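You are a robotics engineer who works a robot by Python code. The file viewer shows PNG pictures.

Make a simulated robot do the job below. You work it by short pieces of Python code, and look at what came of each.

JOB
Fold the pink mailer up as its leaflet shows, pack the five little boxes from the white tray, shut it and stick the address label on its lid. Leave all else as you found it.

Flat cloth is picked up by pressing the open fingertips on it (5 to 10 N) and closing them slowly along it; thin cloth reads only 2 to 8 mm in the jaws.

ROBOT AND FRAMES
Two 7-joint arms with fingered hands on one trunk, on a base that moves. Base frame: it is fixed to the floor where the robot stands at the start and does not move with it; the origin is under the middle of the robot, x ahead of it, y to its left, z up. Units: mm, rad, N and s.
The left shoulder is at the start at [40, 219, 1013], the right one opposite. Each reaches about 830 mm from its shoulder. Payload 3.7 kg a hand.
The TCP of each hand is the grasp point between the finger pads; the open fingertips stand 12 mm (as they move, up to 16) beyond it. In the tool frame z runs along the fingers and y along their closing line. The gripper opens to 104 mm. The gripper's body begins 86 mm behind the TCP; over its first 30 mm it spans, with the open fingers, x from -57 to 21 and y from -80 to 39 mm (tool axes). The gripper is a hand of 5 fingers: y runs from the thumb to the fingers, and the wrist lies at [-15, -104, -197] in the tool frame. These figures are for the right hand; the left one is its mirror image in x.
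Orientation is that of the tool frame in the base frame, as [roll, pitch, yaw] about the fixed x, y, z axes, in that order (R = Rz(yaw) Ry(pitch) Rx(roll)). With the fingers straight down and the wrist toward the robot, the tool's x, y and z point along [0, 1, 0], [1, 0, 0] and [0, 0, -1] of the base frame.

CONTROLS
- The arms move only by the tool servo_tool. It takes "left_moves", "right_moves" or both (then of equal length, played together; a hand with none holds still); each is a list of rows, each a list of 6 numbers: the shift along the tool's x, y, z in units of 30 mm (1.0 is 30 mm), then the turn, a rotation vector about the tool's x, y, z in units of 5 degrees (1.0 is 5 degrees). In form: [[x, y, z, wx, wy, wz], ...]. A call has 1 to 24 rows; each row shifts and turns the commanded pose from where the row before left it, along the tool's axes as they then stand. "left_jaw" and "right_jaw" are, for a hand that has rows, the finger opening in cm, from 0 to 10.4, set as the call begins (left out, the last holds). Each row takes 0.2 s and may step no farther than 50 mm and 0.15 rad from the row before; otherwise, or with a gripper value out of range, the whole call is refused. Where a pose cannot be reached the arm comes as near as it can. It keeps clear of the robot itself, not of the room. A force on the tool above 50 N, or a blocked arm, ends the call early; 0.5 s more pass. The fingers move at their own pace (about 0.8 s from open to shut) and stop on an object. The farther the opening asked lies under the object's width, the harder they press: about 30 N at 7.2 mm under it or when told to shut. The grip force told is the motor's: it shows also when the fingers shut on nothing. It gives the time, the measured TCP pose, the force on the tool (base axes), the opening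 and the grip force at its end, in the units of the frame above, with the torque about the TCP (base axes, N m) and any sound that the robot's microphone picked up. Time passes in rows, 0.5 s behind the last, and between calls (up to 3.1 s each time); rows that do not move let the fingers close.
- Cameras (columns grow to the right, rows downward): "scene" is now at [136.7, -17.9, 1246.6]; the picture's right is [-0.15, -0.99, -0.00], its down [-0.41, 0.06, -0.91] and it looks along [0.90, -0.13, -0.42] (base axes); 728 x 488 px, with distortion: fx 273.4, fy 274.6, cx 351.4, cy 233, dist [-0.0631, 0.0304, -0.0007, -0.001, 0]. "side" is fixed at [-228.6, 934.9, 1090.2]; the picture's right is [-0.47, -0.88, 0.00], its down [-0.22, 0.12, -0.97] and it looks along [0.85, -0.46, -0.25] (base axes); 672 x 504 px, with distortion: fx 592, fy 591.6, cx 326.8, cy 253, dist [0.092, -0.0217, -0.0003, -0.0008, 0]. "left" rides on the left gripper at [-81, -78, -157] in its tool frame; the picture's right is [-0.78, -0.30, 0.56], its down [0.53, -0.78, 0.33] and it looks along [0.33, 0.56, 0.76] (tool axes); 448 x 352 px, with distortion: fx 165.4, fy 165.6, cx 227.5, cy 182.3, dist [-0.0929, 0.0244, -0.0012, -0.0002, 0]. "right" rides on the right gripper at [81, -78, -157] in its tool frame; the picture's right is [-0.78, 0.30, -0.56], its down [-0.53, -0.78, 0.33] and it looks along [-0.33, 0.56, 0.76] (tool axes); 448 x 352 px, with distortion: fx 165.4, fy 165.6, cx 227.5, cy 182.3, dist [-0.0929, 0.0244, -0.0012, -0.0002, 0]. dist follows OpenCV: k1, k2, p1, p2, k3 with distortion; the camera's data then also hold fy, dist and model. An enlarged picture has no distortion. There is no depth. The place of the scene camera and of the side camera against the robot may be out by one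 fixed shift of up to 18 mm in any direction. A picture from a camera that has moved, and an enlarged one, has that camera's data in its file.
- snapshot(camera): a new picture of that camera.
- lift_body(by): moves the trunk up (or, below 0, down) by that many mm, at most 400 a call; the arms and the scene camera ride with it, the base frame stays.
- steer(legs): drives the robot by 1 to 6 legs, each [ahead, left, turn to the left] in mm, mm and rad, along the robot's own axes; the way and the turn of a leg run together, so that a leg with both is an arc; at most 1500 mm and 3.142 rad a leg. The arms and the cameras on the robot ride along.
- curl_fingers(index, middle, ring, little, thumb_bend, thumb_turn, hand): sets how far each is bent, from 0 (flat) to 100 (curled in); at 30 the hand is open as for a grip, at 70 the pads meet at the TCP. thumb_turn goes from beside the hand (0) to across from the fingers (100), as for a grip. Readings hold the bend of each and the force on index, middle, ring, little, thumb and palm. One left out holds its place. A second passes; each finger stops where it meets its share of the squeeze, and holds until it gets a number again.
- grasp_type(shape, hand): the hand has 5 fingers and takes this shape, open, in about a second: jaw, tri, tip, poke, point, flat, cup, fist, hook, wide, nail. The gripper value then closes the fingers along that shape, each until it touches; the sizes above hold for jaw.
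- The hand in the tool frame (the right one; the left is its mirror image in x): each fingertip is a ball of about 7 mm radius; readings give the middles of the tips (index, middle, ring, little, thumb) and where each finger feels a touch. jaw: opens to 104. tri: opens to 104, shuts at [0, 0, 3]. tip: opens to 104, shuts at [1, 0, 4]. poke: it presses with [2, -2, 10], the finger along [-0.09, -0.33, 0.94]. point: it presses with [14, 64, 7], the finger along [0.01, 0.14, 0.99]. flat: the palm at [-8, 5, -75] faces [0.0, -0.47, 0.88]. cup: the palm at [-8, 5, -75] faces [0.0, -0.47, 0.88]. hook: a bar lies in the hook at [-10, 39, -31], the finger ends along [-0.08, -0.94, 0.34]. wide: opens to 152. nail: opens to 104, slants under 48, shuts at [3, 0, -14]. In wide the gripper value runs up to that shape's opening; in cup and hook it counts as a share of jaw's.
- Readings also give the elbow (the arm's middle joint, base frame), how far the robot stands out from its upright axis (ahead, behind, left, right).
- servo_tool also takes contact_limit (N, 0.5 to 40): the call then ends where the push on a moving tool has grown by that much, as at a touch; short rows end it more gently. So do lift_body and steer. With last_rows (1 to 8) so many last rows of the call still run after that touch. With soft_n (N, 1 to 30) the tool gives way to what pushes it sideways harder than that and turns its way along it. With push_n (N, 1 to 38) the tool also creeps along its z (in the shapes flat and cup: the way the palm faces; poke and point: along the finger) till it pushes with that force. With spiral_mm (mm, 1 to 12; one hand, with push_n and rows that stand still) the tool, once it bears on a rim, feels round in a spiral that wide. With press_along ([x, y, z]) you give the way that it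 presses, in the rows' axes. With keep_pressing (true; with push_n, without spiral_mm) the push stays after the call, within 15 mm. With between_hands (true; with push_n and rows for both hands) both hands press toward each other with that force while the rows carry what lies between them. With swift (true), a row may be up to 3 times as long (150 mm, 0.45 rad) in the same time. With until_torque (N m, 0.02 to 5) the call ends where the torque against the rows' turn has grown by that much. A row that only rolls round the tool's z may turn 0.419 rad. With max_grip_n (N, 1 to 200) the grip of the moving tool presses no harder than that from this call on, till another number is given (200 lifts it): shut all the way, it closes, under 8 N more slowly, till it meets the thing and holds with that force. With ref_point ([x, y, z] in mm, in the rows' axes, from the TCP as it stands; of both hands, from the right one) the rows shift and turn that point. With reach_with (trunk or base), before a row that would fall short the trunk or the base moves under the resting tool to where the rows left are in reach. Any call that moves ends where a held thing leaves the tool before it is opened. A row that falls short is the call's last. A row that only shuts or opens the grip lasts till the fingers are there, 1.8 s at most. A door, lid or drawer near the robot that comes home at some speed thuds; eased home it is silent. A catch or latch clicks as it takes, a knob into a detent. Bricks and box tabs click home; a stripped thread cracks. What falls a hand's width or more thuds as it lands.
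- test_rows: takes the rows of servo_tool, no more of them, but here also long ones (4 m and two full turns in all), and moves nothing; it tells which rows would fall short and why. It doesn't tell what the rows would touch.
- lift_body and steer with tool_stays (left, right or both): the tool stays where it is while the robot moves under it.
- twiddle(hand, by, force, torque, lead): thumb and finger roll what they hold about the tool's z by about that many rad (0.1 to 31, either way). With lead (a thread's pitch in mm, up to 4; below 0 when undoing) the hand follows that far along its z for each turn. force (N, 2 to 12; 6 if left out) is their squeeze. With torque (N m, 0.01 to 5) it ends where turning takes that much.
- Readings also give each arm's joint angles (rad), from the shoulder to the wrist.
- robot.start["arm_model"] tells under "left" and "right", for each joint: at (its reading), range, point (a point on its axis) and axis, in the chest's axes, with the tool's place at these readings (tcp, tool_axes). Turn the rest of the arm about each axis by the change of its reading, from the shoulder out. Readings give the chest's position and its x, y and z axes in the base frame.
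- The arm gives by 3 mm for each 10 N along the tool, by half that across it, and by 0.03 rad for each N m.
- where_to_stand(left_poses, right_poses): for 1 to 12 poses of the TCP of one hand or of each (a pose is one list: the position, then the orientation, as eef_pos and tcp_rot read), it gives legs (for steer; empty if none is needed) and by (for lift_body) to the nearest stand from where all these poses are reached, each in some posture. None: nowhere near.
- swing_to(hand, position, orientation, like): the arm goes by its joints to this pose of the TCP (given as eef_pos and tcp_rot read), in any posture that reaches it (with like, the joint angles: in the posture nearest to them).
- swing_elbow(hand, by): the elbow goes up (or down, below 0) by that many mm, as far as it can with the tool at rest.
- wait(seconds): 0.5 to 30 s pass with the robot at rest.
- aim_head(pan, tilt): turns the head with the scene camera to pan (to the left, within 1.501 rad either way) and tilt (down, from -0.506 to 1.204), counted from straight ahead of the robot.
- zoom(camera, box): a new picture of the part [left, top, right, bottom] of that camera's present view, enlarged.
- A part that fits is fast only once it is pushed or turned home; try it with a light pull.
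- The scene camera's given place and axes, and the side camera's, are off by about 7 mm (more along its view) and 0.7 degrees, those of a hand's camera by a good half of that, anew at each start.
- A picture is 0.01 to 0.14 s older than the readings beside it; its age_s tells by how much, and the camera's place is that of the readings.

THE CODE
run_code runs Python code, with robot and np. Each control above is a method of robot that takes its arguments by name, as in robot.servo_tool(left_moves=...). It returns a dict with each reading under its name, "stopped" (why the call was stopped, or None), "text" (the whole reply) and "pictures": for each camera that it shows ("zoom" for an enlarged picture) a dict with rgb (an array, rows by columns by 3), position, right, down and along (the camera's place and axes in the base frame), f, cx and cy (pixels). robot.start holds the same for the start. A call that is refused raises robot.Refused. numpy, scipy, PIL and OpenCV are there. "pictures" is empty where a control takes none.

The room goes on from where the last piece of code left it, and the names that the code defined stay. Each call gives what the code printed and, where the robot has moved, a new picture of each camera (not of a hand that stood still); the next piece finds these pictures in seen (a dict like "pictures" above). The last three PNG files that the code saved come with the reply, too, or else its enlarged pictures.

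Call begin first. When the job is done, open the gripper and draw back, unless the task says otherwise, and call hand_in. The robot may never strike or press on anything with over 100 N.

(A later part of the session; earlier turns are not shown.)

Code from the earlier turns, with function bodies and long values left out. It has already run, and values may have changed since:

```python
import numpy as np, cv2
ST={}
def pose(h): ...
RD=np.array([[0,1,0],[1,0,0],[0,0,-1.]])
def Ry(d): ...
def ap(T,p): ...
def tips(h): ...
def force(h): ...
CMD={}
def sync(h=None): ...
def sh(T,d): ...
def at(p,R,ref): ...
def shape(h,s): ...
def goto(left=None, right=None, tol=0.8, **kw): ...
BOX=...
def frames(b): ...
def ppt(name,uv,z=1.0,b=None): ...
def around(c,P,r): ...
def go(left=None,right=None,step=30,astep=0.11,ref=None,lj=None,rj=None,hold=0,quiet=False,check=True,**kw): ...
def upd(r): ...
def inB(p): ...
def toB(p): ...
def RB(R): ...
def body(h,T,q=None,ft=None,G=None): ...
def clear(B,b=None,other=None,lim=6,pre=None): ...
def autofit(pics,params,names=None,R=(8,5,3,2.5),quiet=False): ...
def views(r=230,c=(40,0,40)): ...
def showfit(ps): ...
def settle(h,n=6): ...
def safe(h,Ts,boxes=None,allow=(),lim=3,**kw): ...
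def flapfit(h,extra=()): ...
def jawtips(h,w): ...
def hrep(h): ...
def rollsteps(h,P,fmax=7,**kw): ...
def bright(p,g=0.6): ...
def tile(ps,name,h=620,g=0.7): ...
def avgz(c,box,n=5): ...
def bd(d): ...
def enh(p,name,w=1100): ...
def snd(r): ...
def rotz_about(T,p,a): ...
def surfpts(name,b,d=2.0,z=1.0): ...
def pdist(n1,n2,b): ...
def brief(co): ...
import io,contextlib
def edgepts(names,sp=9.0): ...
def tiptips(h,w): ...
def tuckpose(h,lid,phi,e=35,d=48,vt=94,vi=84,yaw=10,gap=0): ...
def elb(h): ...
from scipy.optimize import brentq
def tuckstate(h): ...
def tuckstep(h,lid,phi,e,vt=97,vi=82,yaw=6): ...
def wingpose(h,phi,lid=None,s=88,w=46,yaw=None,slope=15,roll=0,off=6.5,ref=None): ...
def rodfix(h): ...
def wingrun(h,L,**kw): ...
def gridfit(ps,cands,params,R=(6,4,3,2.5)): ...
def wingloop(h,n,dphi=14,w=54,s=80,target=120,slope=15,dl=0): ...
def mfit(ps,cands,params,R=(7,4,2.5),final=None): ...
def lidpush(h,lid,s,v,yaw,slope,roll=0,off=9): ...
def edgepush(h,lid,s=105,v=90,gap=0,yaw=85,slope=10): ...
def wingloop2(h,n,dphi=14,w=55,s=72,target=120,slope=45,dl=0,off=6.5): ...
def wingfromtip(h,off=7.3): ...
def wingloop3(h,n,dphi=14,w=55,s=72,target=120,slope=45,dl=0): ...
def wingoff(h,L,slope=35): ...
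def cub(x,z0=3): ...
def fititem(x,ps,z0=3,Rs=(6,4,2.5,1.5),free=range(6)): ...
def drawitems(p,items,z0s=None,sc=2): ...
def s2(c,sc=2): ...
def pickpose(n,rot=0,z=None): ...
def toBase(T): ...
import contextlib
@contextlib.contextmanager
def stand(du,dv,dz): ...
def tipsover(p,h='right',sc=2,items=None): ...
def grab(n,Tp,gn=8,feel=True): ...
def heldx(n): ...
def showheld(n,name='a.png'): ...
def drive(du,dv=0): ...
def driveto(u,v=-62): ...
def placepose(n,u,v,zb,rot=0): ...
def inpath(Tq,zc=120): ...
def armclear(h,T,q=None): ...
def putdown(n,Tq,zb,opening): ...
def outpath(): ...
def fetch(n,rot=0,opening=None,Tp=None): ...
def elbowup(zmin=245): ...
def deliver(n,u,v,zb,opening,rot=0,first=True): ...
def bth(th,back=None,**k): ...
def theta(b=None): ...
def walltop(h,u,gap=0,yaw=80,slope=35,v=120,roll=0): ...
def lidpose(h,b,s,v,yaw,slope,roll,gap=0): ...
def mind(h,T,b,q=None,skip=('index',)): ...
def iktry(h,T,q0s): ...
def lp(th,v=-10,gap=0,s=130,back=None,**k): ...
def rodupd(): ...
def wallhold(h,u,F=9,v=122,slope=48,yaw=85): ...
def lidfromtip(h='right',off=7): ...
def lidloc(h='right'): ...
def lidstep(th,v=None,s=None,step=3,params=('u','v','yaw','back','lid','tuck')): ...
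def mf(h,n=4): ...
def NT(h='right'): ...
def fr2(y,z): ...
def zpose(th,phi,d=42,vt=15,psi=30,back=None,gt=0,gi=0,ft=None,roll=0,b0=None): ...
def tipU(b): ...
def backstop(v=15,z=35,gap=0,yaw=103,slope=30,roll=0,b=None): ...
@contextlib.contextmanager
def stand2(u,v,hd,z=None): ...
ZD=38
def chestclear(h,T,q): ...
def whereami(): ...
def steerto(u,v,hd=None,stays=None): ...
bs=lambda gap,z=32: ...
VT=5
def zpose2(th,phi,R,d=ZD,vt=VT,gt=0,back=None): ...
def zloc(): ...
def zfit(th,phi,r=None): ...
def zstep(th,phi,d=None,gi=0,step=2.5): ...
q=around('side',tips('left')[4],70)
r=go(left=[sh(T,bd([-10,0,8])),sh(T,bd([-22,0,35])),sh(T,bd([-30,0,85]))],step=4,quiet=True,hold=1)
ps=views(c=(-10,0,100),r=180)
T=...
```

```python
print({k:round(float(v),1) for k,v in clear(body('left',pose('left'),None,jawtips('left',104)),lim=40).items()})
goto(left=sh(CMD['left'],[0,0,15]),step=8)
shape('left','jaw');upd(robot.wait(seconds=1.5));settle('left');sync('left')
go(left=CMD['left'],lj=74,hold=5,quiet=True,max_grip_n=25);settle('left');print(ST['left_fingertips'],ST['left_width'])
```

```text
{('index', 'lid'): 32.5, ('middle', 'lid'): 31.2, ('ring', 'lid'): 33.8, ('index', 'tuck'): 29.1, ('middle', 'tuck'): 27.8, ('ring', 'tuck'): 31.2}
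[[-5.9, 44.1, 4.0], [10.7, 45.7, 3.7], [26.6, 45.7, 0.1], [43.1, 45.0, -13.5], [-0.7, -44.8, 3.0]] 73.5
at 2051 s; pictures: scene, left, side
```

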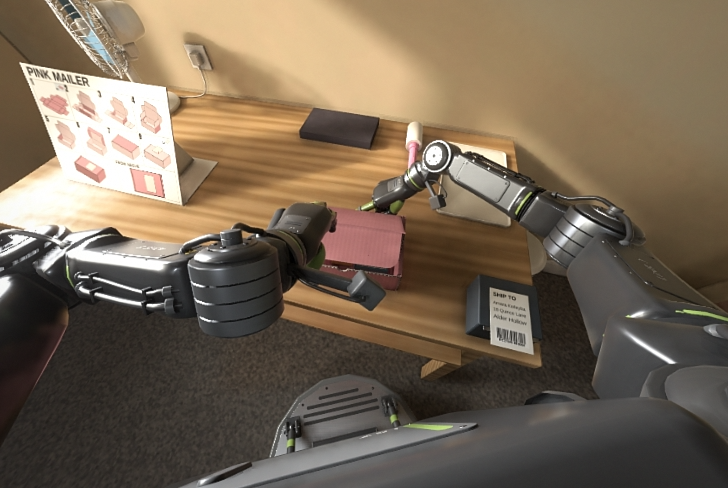

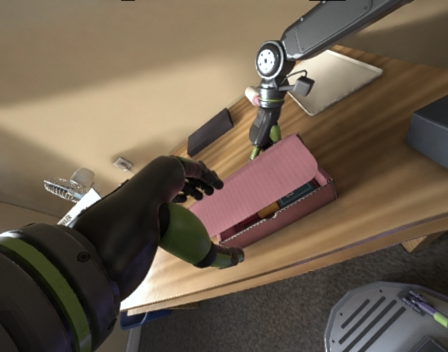

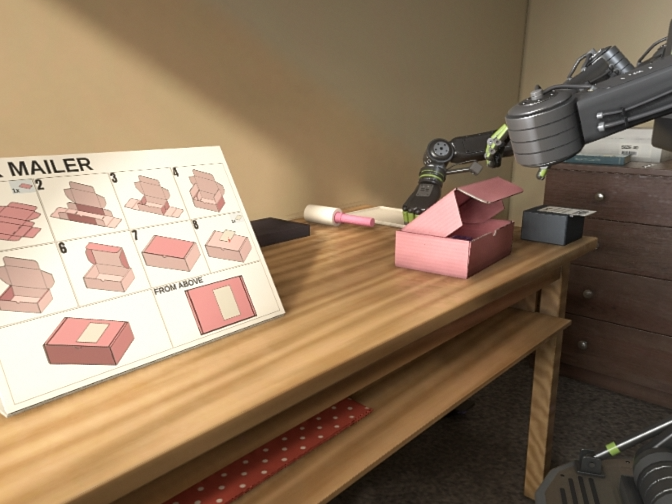

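```python
VT=2
def jR(pitch): return RB(Ry(-pitch)@RD)
def jpose(th,phi,d,pitch=None,gt=0,gi=0,b0=None,du=0):
    ft=np.array(ST['left_fingertips']);b0=dict(BOX) if b0 is None else b0
    b=dict(b0,lid=th-(b0['back']-90),tuck=phi)
    Pt=ppt('tuck',(307.5+d,VT),-7-gt,b)+bd([du,0,0]);Fi=np.linalg.inv(frames(b)['lid'])
    f=lambda p:max(ap(Fi,ap(at(Pt,jR(p),ft[4]),ft[k])-bd([du,0,0]))[2] for k in(0,1,2))+7+gi
    p0=brentq(f,-40,70)
    if pitch is None or pitch<p0: pitch=p0
    return at(Pt,jR(pitch),ft[4]),b,p0
print(np.round(jR(20),2))
for x in((50.3,60,60),(54,64,60),(58,70,60),(60,76,60),(59.5,84,60),(58,92,60),(57,101,60),(63,101,46),(68,101,34)):
    T,b,p0=jpose(*x);print(x,'pitch',round(p0,1),'tip',tipU(b),'thumb',toB(ap(T,ST['left_fingertips'][4])).round(1))
T,b,_=jpose(theta(),BOX['tuck'],60,pitch=14,gt=4)
Ts=[sh(T,[0,0,30]),T];safe('left',Ts,lim=2.5)
goto(left=Ts,step=8,astep=0.04)
T,b,_=jpose(53,63.5,60,pitch=17);r=go(left=T,step=2.5,astep=0.025,quiet=True,hold=1)
def zfit(ths,phis,r=None):
    ps=views(c=(-10,0,100),r=180)
    with contextlib.redirect_stdout(io.StringIO()) as s_:
        mfit(ps,{'lid':[t-(BOX['back']-90) for t in ths],'tuck':phis},['u','v','yaw','back','lid','tuck'],R=(6,4,2.5),final=['u','v','yaw','back','lid','tuck','front'])
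    print('th',round(theta(),1),{k:round(BOX[k],1) for k in('u','v','yaw','back','tuck','front')},s_.getvalue().split(' n ')[-1].strip(),'tip',tipU(BOX),*zloc())
    print('    L',ST['left_finger forces'],'R',ST['right_finger forces'],force('left').round(1),force('right').round(1),(r['stopped'],snd(r)) if r else '')
    return ps
ps=zfit([51,55],[61,66],r);showfit(ps);q=around('left',tips('left')[4],60);q2=around('side',tips('left')[4],60);tile([q,q2],'c.png',450,0.75)
```

```text
[[-0.11  0.93  0.34]
 [ 0.99  0.1   0.04]
 [ 0.    0.34 -0.94]]
(50.3, 60, 60) pitch 0.4 tip [-105.   152.6] thumb [-98.5   2.  162.5]
(54, 64, 60) pitch 6.2 tip [-107.5  136.2] thumb [-102.4    2.   146.8]
(58, 70, 60) pitch 13.1 tip [-107.1  117. ] thumb [-104.     2.   128.3]
(60, 76, 60) pitch 17.7 tip [-103.6  105. ] thumb [-102.     2.   116.7]
(59.5, 84, 60) pitch 19.8 tip [-96.2 100.1] thumb [-96.1   2.  111.9]
(58, 92, 60) pitch 19.8 tip [-87.6  99. ] thumb [-88.9   2.  110.7]
(57, 101, 60) pitch 19.2 tip [-77.6  96.7] thumb [-80.5   2.  108.2]
(63, 101, 46) pitch 12.6 tip [-78.8  80.3] thumb [-79.    2.  104.8]
(68, 101, 34) pitch 8.4 tip [-78.5  66.5] thumb [-78.6   2.  102.7]
th 53.1 {'u': 14.0, 'v': -66.6, 'yaw': 6.4, 'back': 90.7, 'tuck': 63.3, 'front': 88.0} 525 med 0.47 tip [-107.4  139.8] thumb d,v,off [59.2, -0.3, -7.1] index e,off [18.7, -20.3]
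    L [0.0, 0.0, 0.0, 0.0, 0.9, 0.0] R [0.0, 0.0, 0.1, 0.0, 0.1, 0.0] [-0.2  0.6  1.2] [-0.2  0.2  0.4] (None, [])
at 2057 s; pictures: scene, left, side, a.png, b.png, c.png
```

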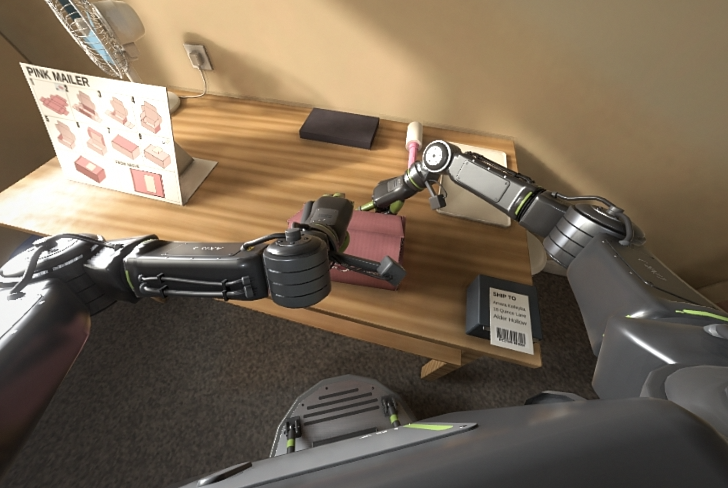

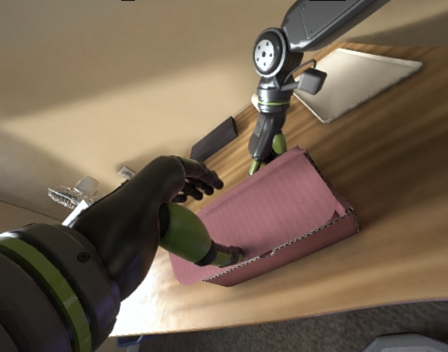

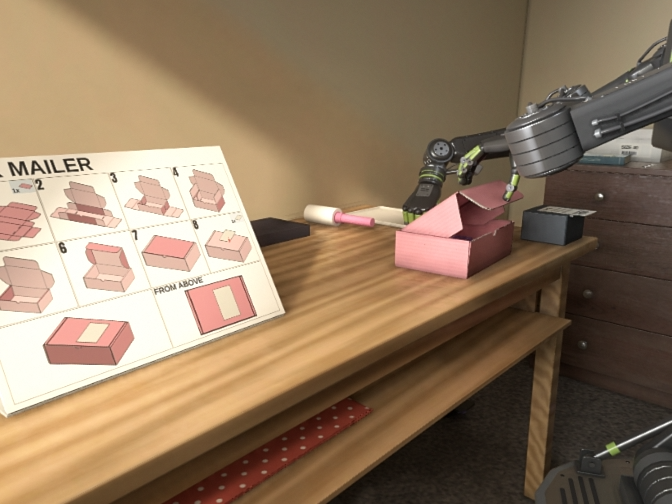

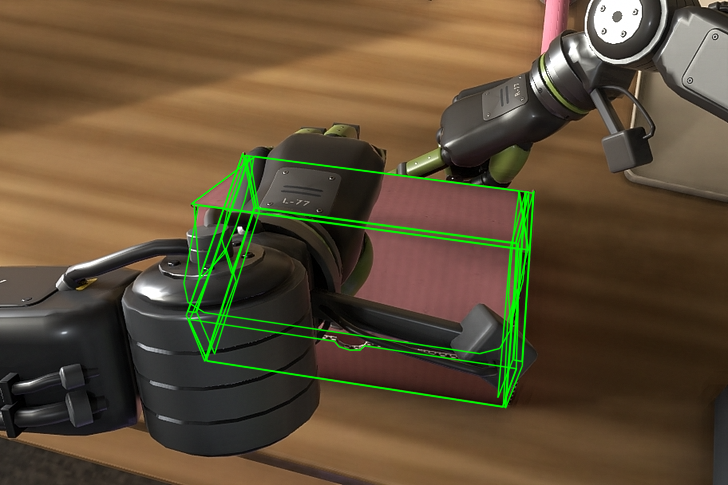

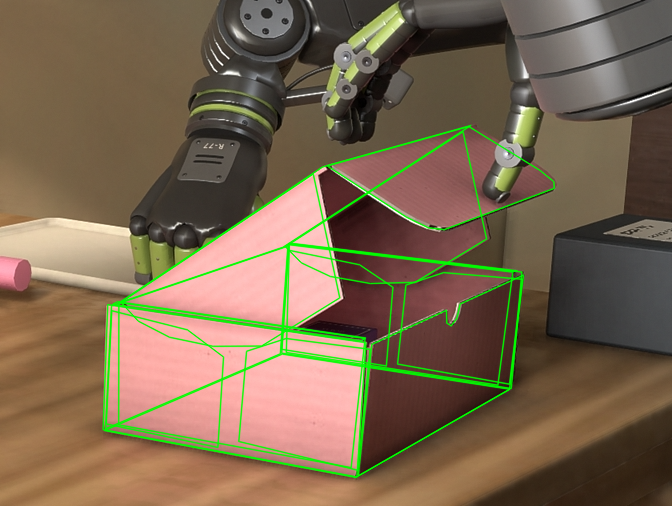

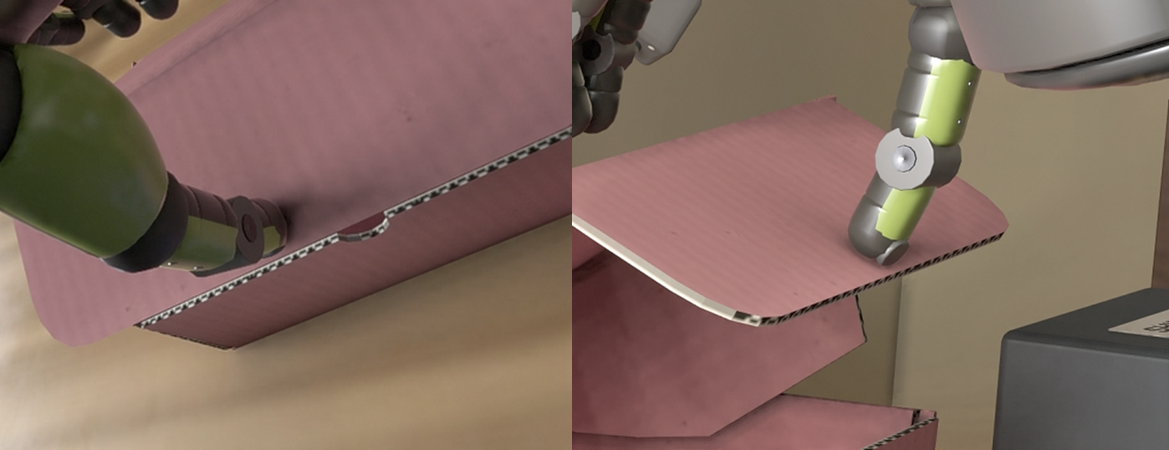

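```python
B0=dict(BOX)
L=[jpose(th,phi,60,pitch=p,du=du,b0=B0)[0] for th,phi,p,du in((56,67,18,0),(58.5,72,20,0.5),(59.5,78,21,1.5),(59,85,22,2.5),(58,92,22,3.2),(57.3,98,21.5,3.5))]
r=go(left=L,step=4.5,astep=0.03,quiet=True,hold=1)
ps=zfit([56,60,64],[75,88,97],r);showfit(ps);q=around('left',tips('left')[4],70);q2=around('side',tips('left')[4],70);tile([q,q2],'c.png',450,0.75)
```

```text
th 59.6 {'u': 16.3, 'v': -66.3, 'yaw': 6.2, 'back': 90.3, 'tuck': 95.6, 'front': 88.8} 564 med 0.51 tip [-84.2  92.3] thumb d,v,off [55.8, 1.1, -7.0] index e,off [53.0, -11.8]
    L [0.0, 0.0, 0.0, 0.1, 3.5, 0.0] R [2.3, 0.0, 0.1, 0.1, 0.0, 0.0] [-3.  -0.5  1.1] [2.1 0.3 0.8] (None, [])
at 2060 s; pictures: scene, left, side, a.png, b.png, c.png
```

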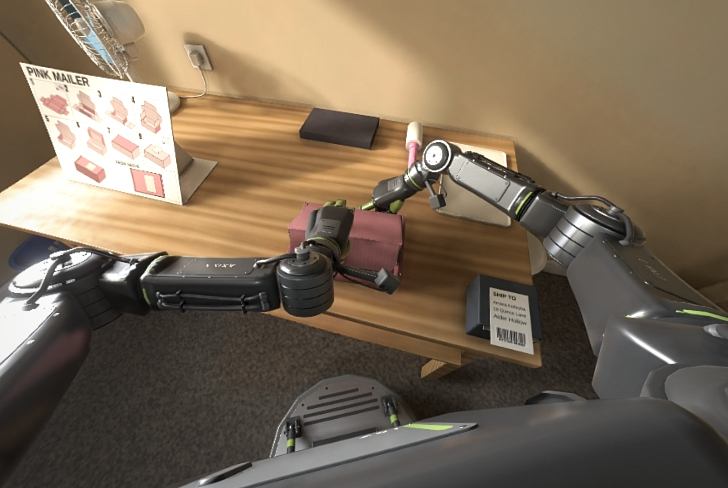

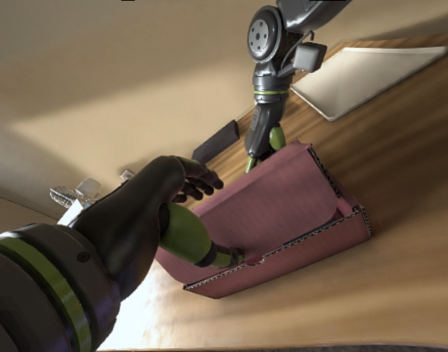

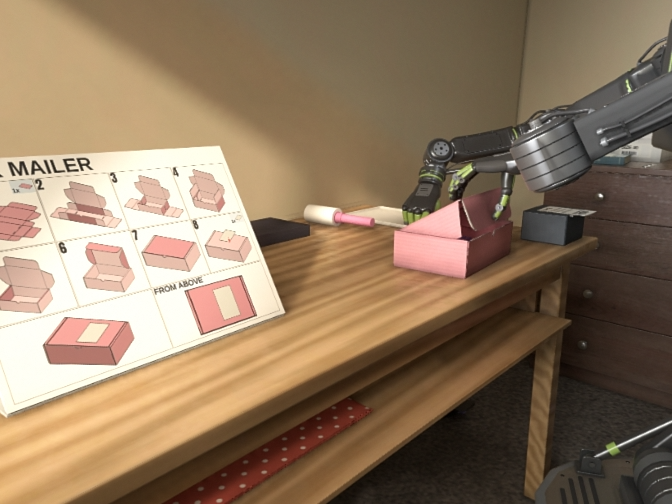

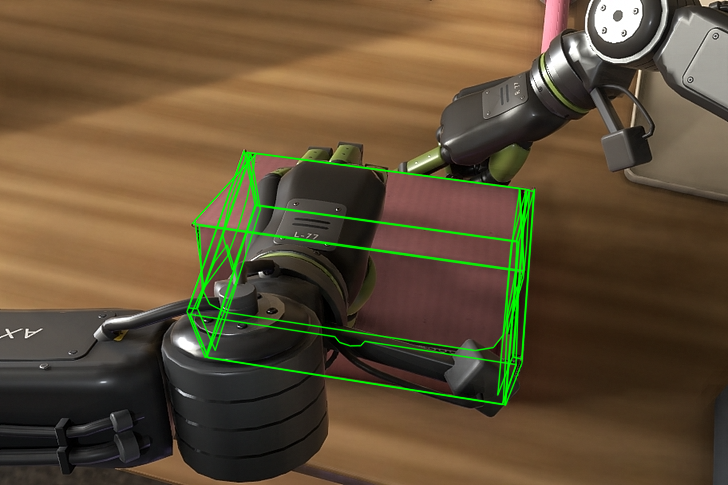

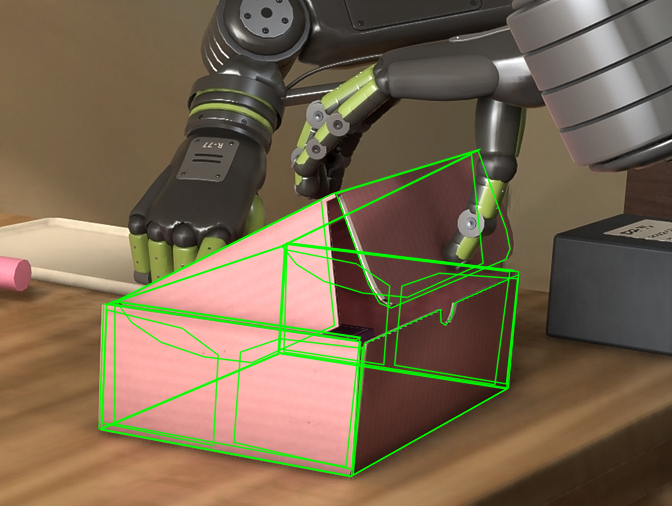

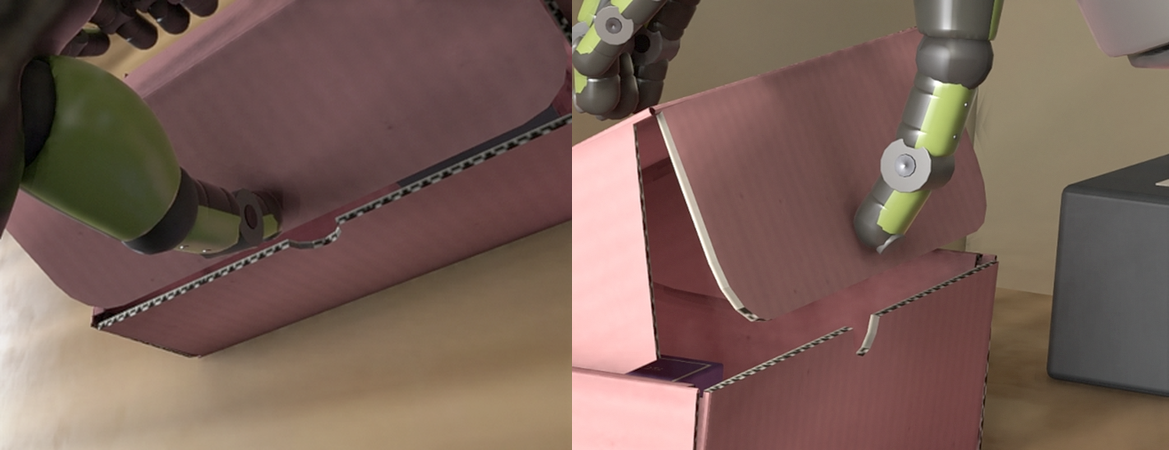

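```python
def jgo(L,step=2.5):
    sync('left');B0=dict(BOX)
    return go(left=[jpose(*x,b0=B0)[0] for x in L],step=step,astep=0.02,quiet=True,hold=1)
r=jgo([(59.6,101.5,56),(62,101.8,53)])
ps=zfit([60,63],[98,102],r);showfit(ps);q=around('left',tips('left')[4],70);q2=around('side',inB([-80,90,85]),60);tile([q,q2],'c.png',450,0.7)
print('wall inner top',toB(ppt('front',(-154.3,50),2)).round(1))
```

```text
th 61.3 {'u': 16.5, 'v': -66.2, 'yaw': 6.1, 'back': 90.3, 'tuck': 102.8, 'front': 90.3} 546 med 0.52 tip [-76.5  84.2] thumb d,v,off [53.0, 1.8, -6.5] index e,off [66.9, -7.1]
    L [0.1, 0.0, 0.0, 0.1, 3.4, 0.1] R [2.4, 0.0, 0.1, 0.0, 0.0, 0.1] [-2.9 -1.1  1.2] [2.2 1.3 1.8] (None, [])
wall inner top [-78.9  50.   77. ]
at 2062 s; pictures: scene, left, side, a.png, b.png, c.png
```

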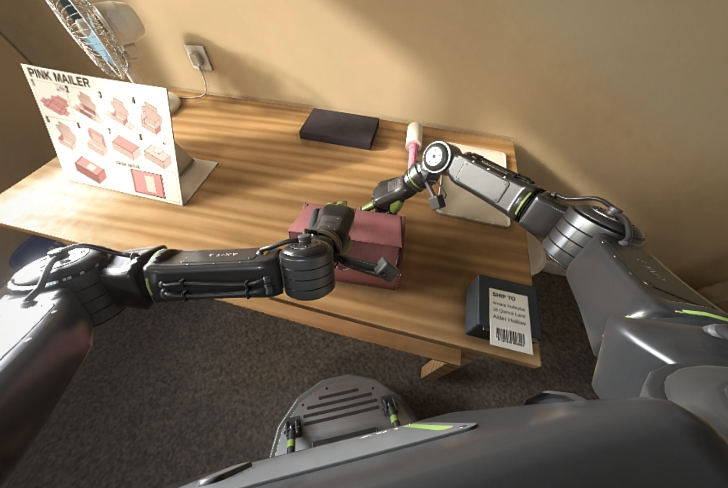

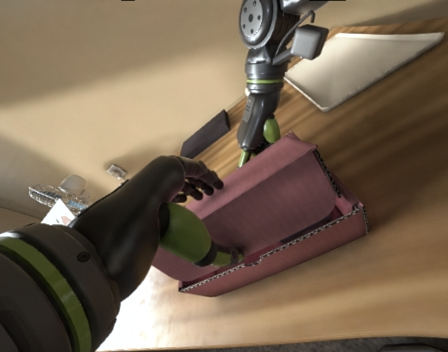

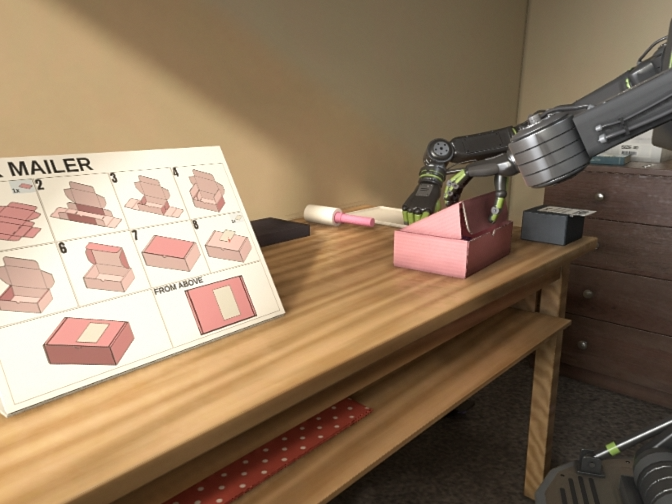

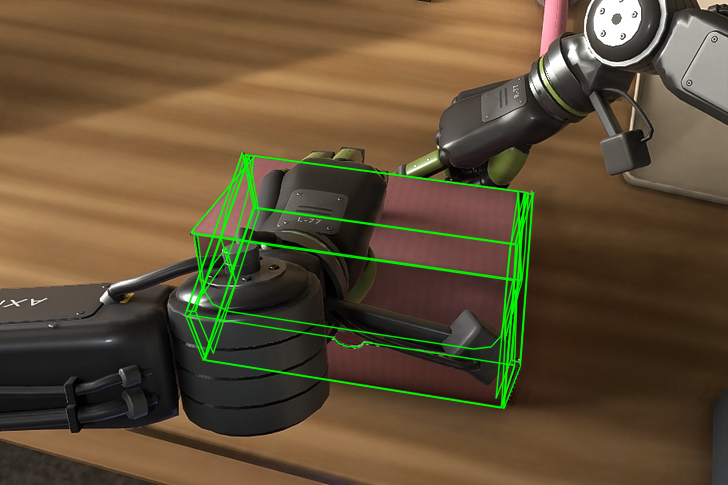

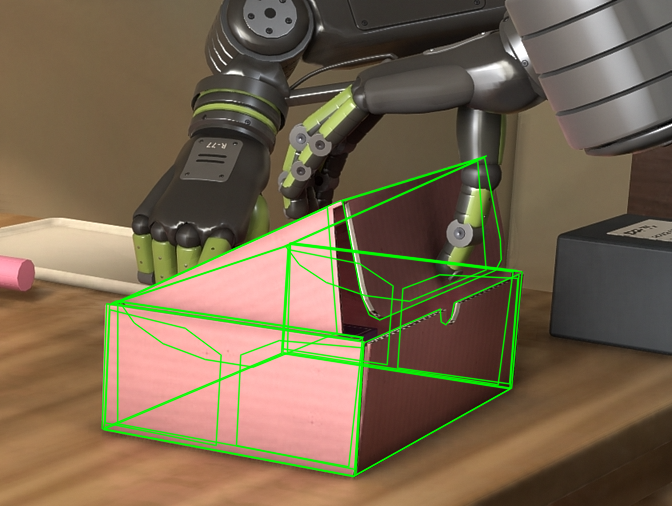

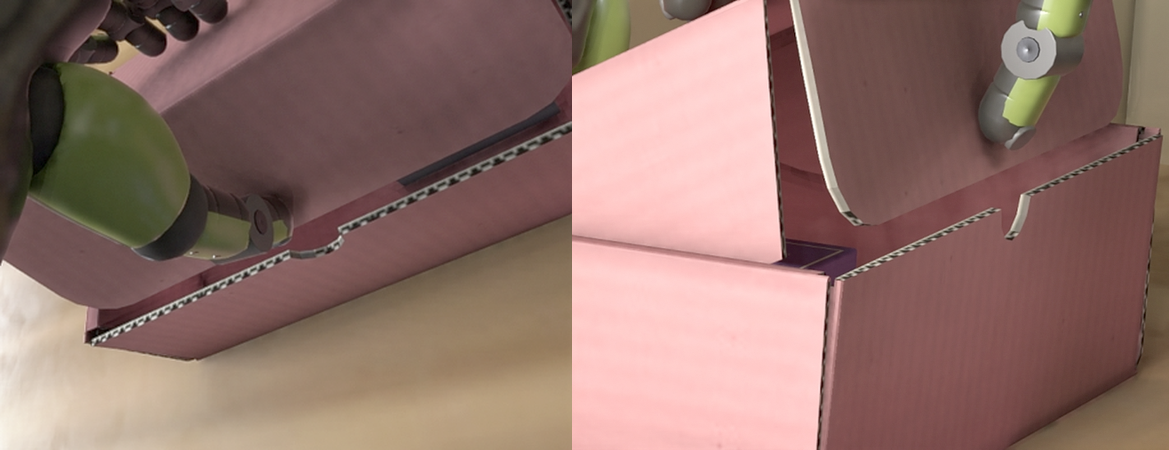

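```python
r=jgo([(64,102.6,49),(67,102.4,43)])
ps=zfit([64,67],[99,102],r);showfit(ps);q=around('left',tips('left')[4],70);q2=around('side',inB([-80,90,85]),60);tile([q,q2],'c.png',450,0.7)
```

```text
th 63.9 {'u': 16.6, 'v': -66.2, 'yaw': 6.1, 'back': 90.1, 'tuck': 98.2, 'front': 90.4} 554 med 0.57 tip [-81.8  79. ] thumb d,v,off [50.8, 3.1, -2.9] index e,off [72.0, -5.3]
    L [2.2, 2.5, 0.0, 0.0, 2.9, 0.0] R [2.5, 0.0, 0.1, 0.0, 0.0, 0.1] [-2.2  0.6  4.6] [2.4 0.6 0.6] (None, [])
at 2063 s; pictures: scene, left, side, a.png, b.png, c.png
```

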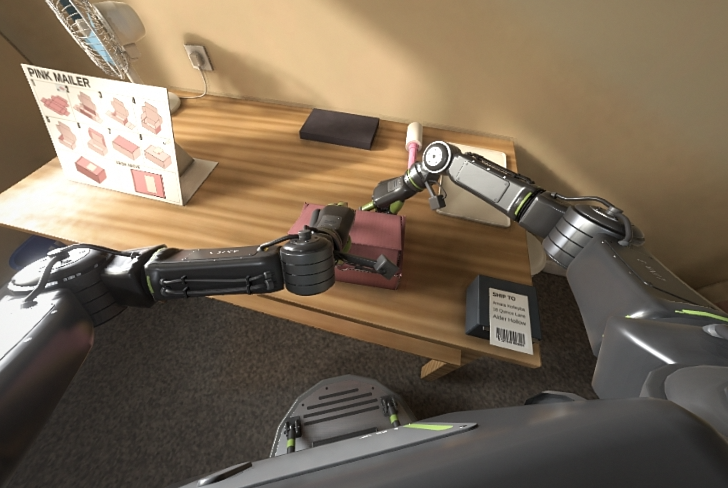

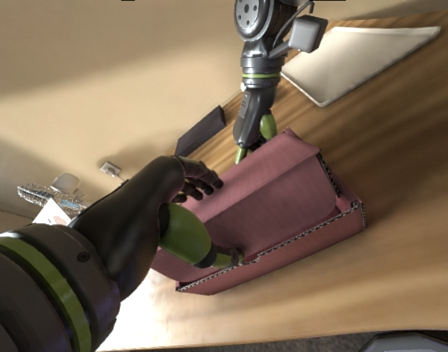

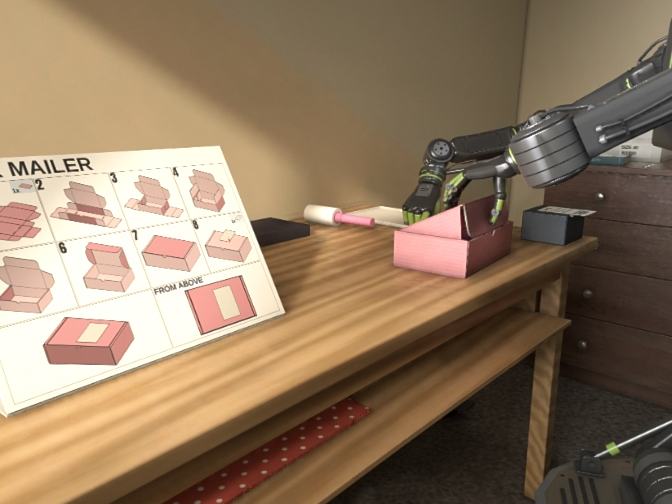

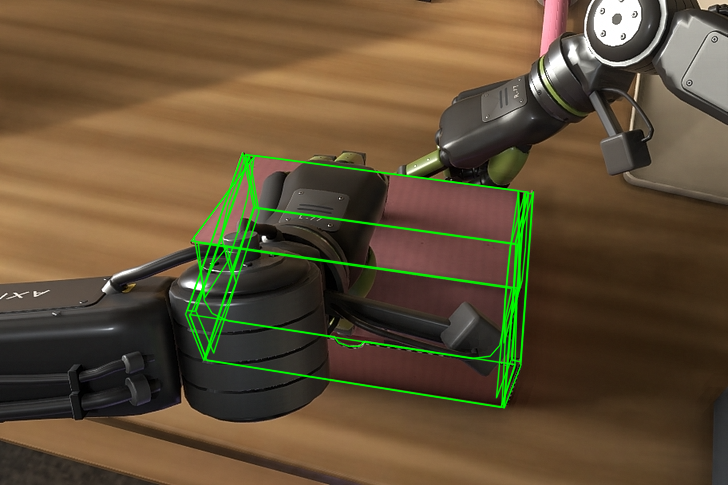

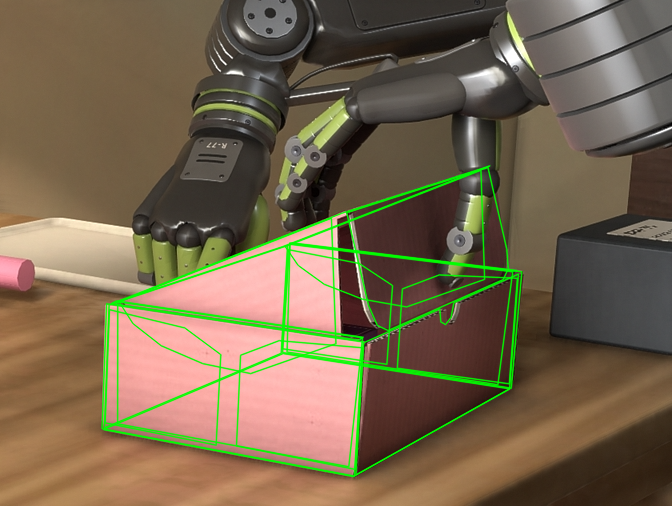

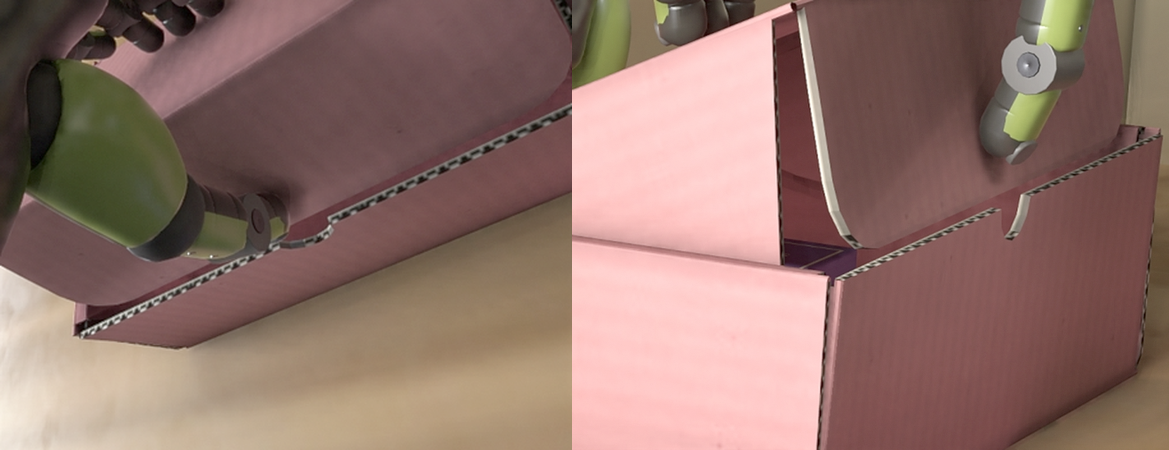

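```python
BOX['tuck']=102.6;BOX['front']=89.3
print(tipU(BOX),*zloc(),toB(tips('left')[4]).round(1))
T=CMD['left'].copy()
hp=ppt('lid',(154.3,0),2)
def rothinge(T,deg):
    M=np.eye(4);R=RB(Ry(-deg))@RB(np.eye(3)).T;M[:3,:3]=R;M[:3,3]=hp-R@hp;return M@T
print(toB(ap(rothinge(T,4),ST['left_fingertips'][4])).round(1),toB(ap(T,ST['left_fingertips'][4])).round(1))
r=go(left=[rothinge(T,2),rothinge(T,4)],step=2.5,astep=0.02,quiet=True,hold=1)
print(r['stopped'],snd(r),ST['left_finger forces'],ST['right_finger forces'],force('left').round(1),toB(tips('left')[4]).round(1))
ps=views(c=(-10,0,100),r=180);BOX['lid']+=4;autofit(ps,['u','v','yaw','back','lid'],R=(5,3,2.5));print(theta(),tipU(BOX),*zloc())
showfit(ps);q=around('left',tips('left')[4],70);q2=around('side',inB([-80,90,85]),60);tile([q,q2],'c.png',450,0.7)
```

```text
[-76.6  77.4] thumb d,v,off [50.3, 3.1, -6.8] index e,off [72.0, -5.3] [-78.8   3.1  97.6]
[-80.9   2.2  85.2] [-80.    2.2  96.3]
None [] [1.3, 2.9, 0.0, 0.0, 3.2, 0.0] [2.4, 0.0, 0.0, 0.0, 0.0, 0.0] [-1.2  0.5  2.7] [-80.2   2.6  87.1]
fit {'u': 16.3, 'v': -66.2, 'yaw': 6.0, 'back': 90.0, 'lid': 68.0} n 580 med 0.6
68.00722793745194 [-76.1  66.1] thumb d,v,off [49.5, 2.4, -7.2] index e,off [70.7, -5.0]
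at 2065 s; pictures: scene, left, side, a.png, b.png, c.png
```

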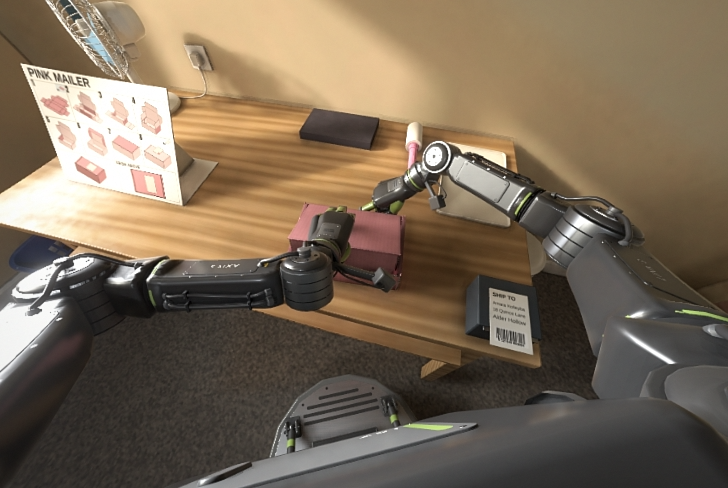

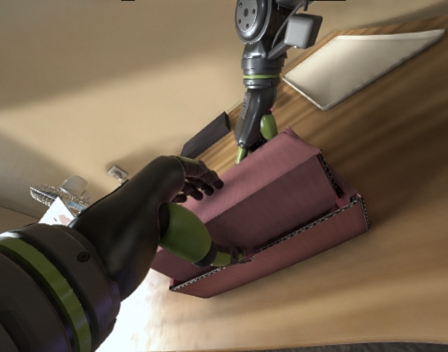

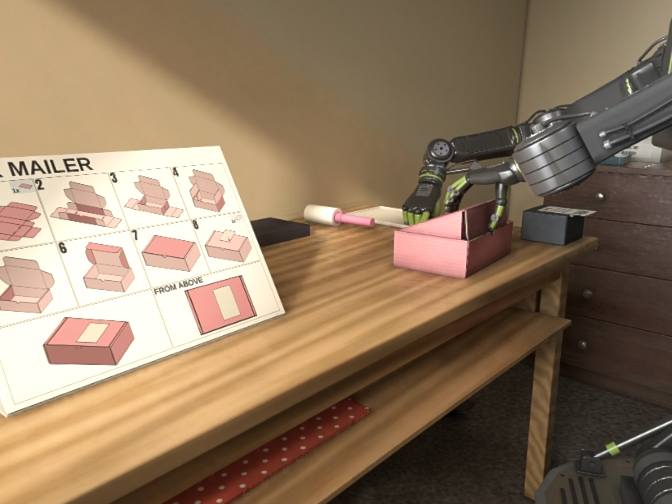

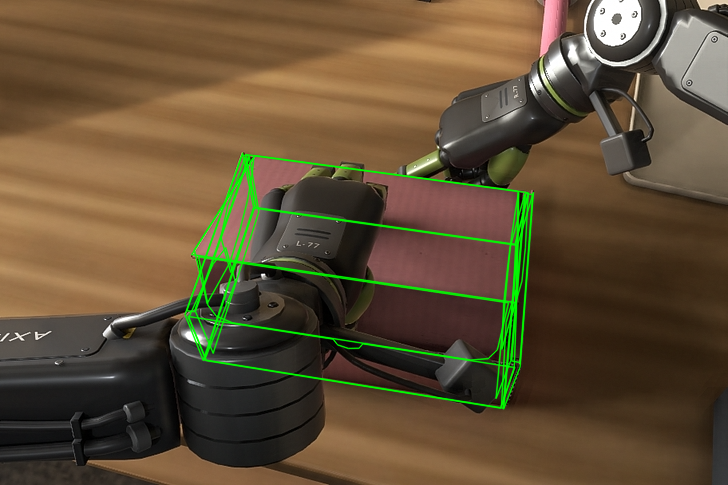

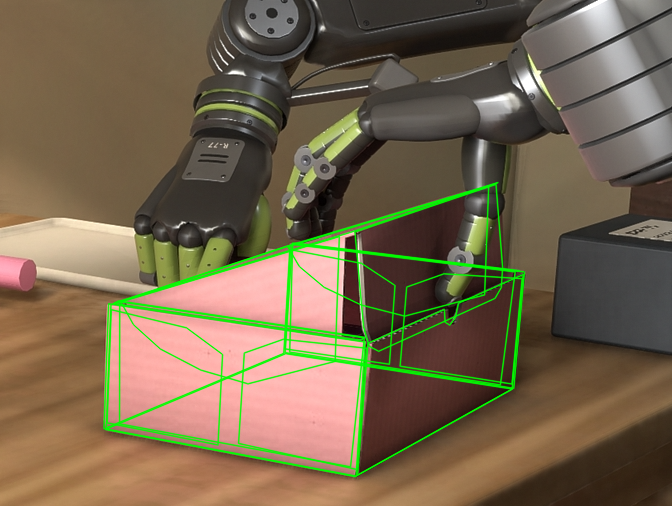

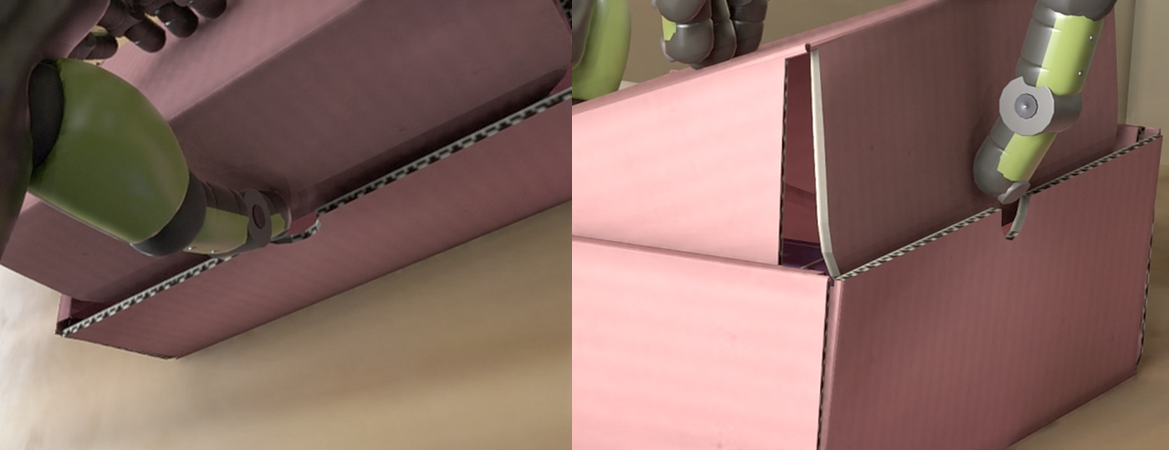

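```python
def fpose(th,e,pitch,off=5.5,v=2,b0=None):
    ft=np.array(ST['left_fingertips']);b0=dict(BOX) if b0 is None else b0
    b=dict(b0,lid=th-(b0['back']-90));c=np.array([ft[4][0],(ft[0][1]+ft[1][1])/2,(ft[0][2]+ft[1][2])/2])
    return at(ppt('lid',(307.5-e,v),-off,b),jR(pitch),c),b
sync('left');Rn=RB(np.eye(3)).T@pose('left')[:3,:3];p0=np.degrees(np.arcsin(Rn[2,1]));print('pitch',p0)
L=[fpose(68.5,66,p0-3,off=4.5),fpose(69.5,60,p0-9,off=4.5),fpose(72,54,p0-15,off=4.5),fpose(77,50,0,off=4.5)]
for T,b in L:
    b['tuck']=100;print(toB(ap(T,ST['left_fingertips'][4])).round(1),{'/'.join(k):round(float(v),1) for k,v in clear(body('left',T),b,lim=8).items()})
r=go(left=[x[0] for x in L],step=2.5,astep=0.03,quiet=True,hold=1)
print(r['stopped'],snd(r),ST['left_finger forces'],ST['right_finger forces'],force('left').round(1),toB(tips('left')[4]).round(1))
ps=views(c=(-10,0,80),r=180);BOX['tuck']=99;mfit(ps,{'lid':[72,76]},['u','v','yaw','back','lid'],R=(6,4,2.5));print(theta(),tipU(BOX),*zloc())
showfit(ps);q=around('left',tips('left')[4],90);q2=around('side',inB([-80,60,85]),80);tile([q,q2],'c.png',450,0.7)
```

```text
pitch 18.654930143407768
[-86.2   2.   91.9] {'index/lid': -3.0, 'middle/lid': -2.4, 'ring/lid': 1.6, 'thumb/tuck': 4.7}
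[-94.4   2.  101.8] {'index/lid': -3.0, 'middle/lid': -2.4, 'ring/lid': 1.7}
[-102.7    2.   109.3] {'index/lid': -3.0, 'middle/lid': -2.4, 'ring/lid': 1.7}
[-109.5    2.   107.7] {'index/lid': -3.0, 'middle/lid': -2.4, 'ring/lid': 1.6}
None [] [0.0, 2.8, 0.1, 0.0, 0.0, 0.0] [0.1, 0.1, 0.1, 0.0, 0.0, 0.0] [ 1.3 -0.9  3.2] [-109.4    2.3  105.9]
fit {'u': 10.2, 'v': -67.1, 'yaw': 6.7, 'back': 90.3, 'lid': 73.8} n 486 med 0.68
74.11590319608453 [-78.8  50.2] thumb d,v,off [17.1, 3.8, -30.9] index e,off [56.7, 1.1]
at 2068 s; pictures: scene, left, side, a.png, b.png, c.png
```

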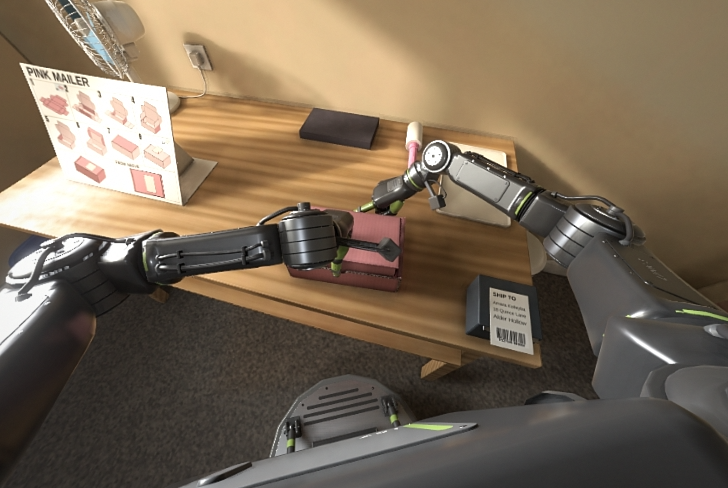

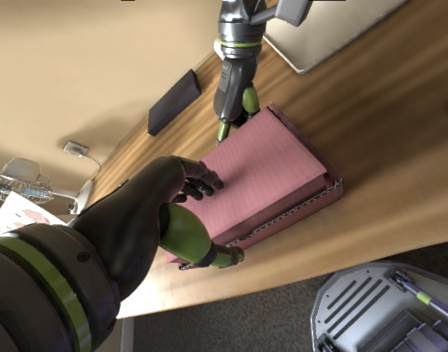

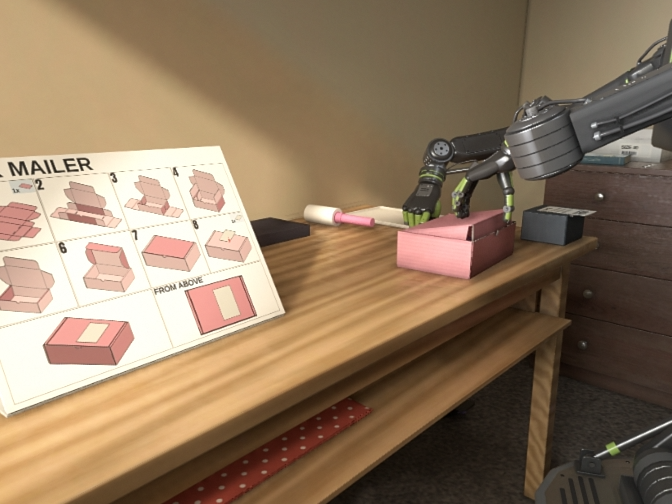

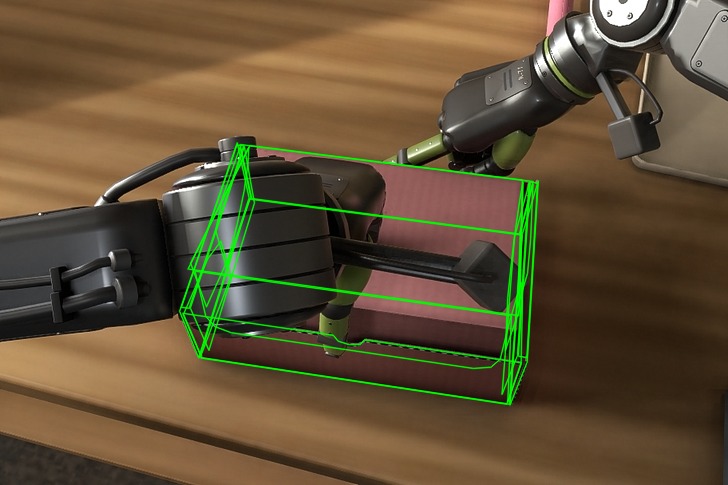

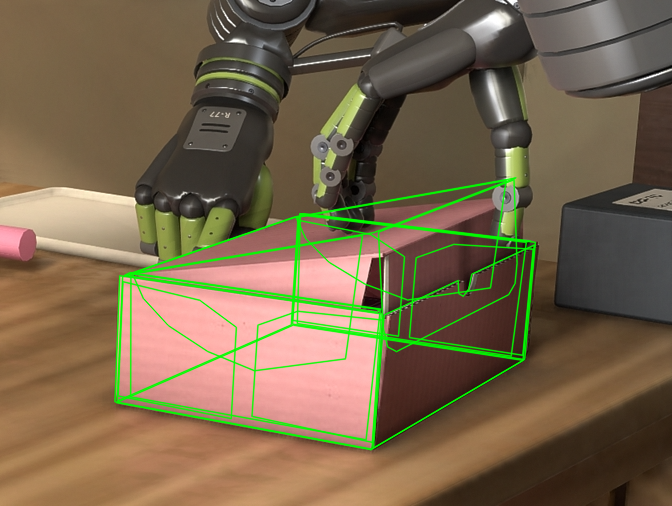

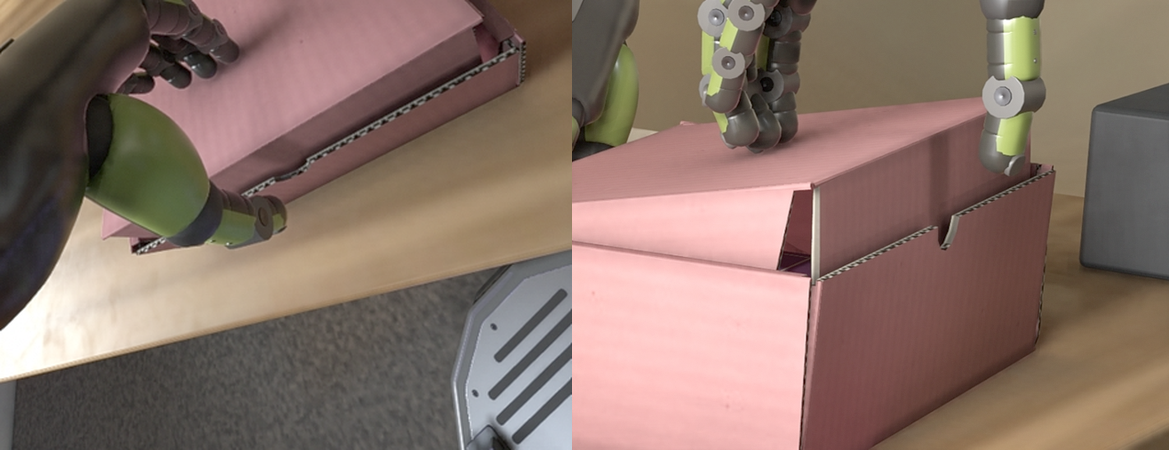

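```python
BOX['lid']=77.5
sync('left')
L=[fpose(82,52,0,off=5)[0],fpose(86,50,0,off=5)[0]]
r=go(left=L,step=2.5,astep=0.03,quiet=True,hold=1);print(r['stopped'],snd(r),ST['left_finger forces'],force('left').round(1),toB(tips('left')[[0,1]]).round(1))
for i in range(9):
    r=go(left=sh(CMD['left'],[0,0,-2]),quiet=True,hold=2);f=ST['left_finger forces']
    print(r['stopped'],snd(r),f,force('left').round(1),toB(tips('left')[1]).round(1))
    if sum(f[:4])>8: break
ps=views(c=(-10,0,60),r=170);BOX['tuck']=90;mfit(ps,{'lid':[87,91]},['u','v','yaw','back','lid'],R=(4,2.5));print(theta())
showfit(ps);q=around('left',tips('left')[4],110);q2=around('side',inB([-30,40,70]),130);tile([q,q2],'c.png',500,0.7)
```

```text
None [] [0.0, 2.0, 0.1, 0.1, 0.0, 0.1] [0.1 0.8 0.5] [[-23.5  -3.7  91.8]
 [-22.9  14.5  92.5]]
None [] [0.0, 1.5, 0.0, 0.0, 0.0, 0.1] [1.4 0.1 2.3] [-23.5  12.7  89.4]
None [] [0.0, 1.4, 0.1, 0.1, 0.1, 0.1] [-0.8  0.7  2.2] [-23.8  12.3  87.6]
None [] [0.1, 1.4, 0.1, 0.1, 0.0, 0.1] [-0.7  0.6  2.7] [-25.1  11.7  87. ]
None [] [0.0, 1.7, 0.0, 0.1, 0.0, 0.0] [-1.1 -0.8  1.4] [-22.6  13.1  83.4]
None [] [0.0, 3.8, 0.0, 0.0, 0.0, 0.1] [ 0.4 -0.4  3.4] [-23.4  14.   82.4]
None [] [0.3, 7.0, 0.1, 0.0, 0.0, 0.0] [ 0.5 -0.2  7. ] [-22.6  11.5  84.3]
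None [] [0.1, 11.3, 0.1, 0.0, 0.1, 0.0] [-1.4 -0.4 11.9] [-23.8  11.6  83.8]
fit {'u': 9.4, 'v': -66.9, 'yaw': 6.7, 'back': 89.9, 'lid': 91.8} n 503 med 0.52
91.72571351124489
at 2077 s; pictures: scene, left, side, a.png, b.png, c.png
```

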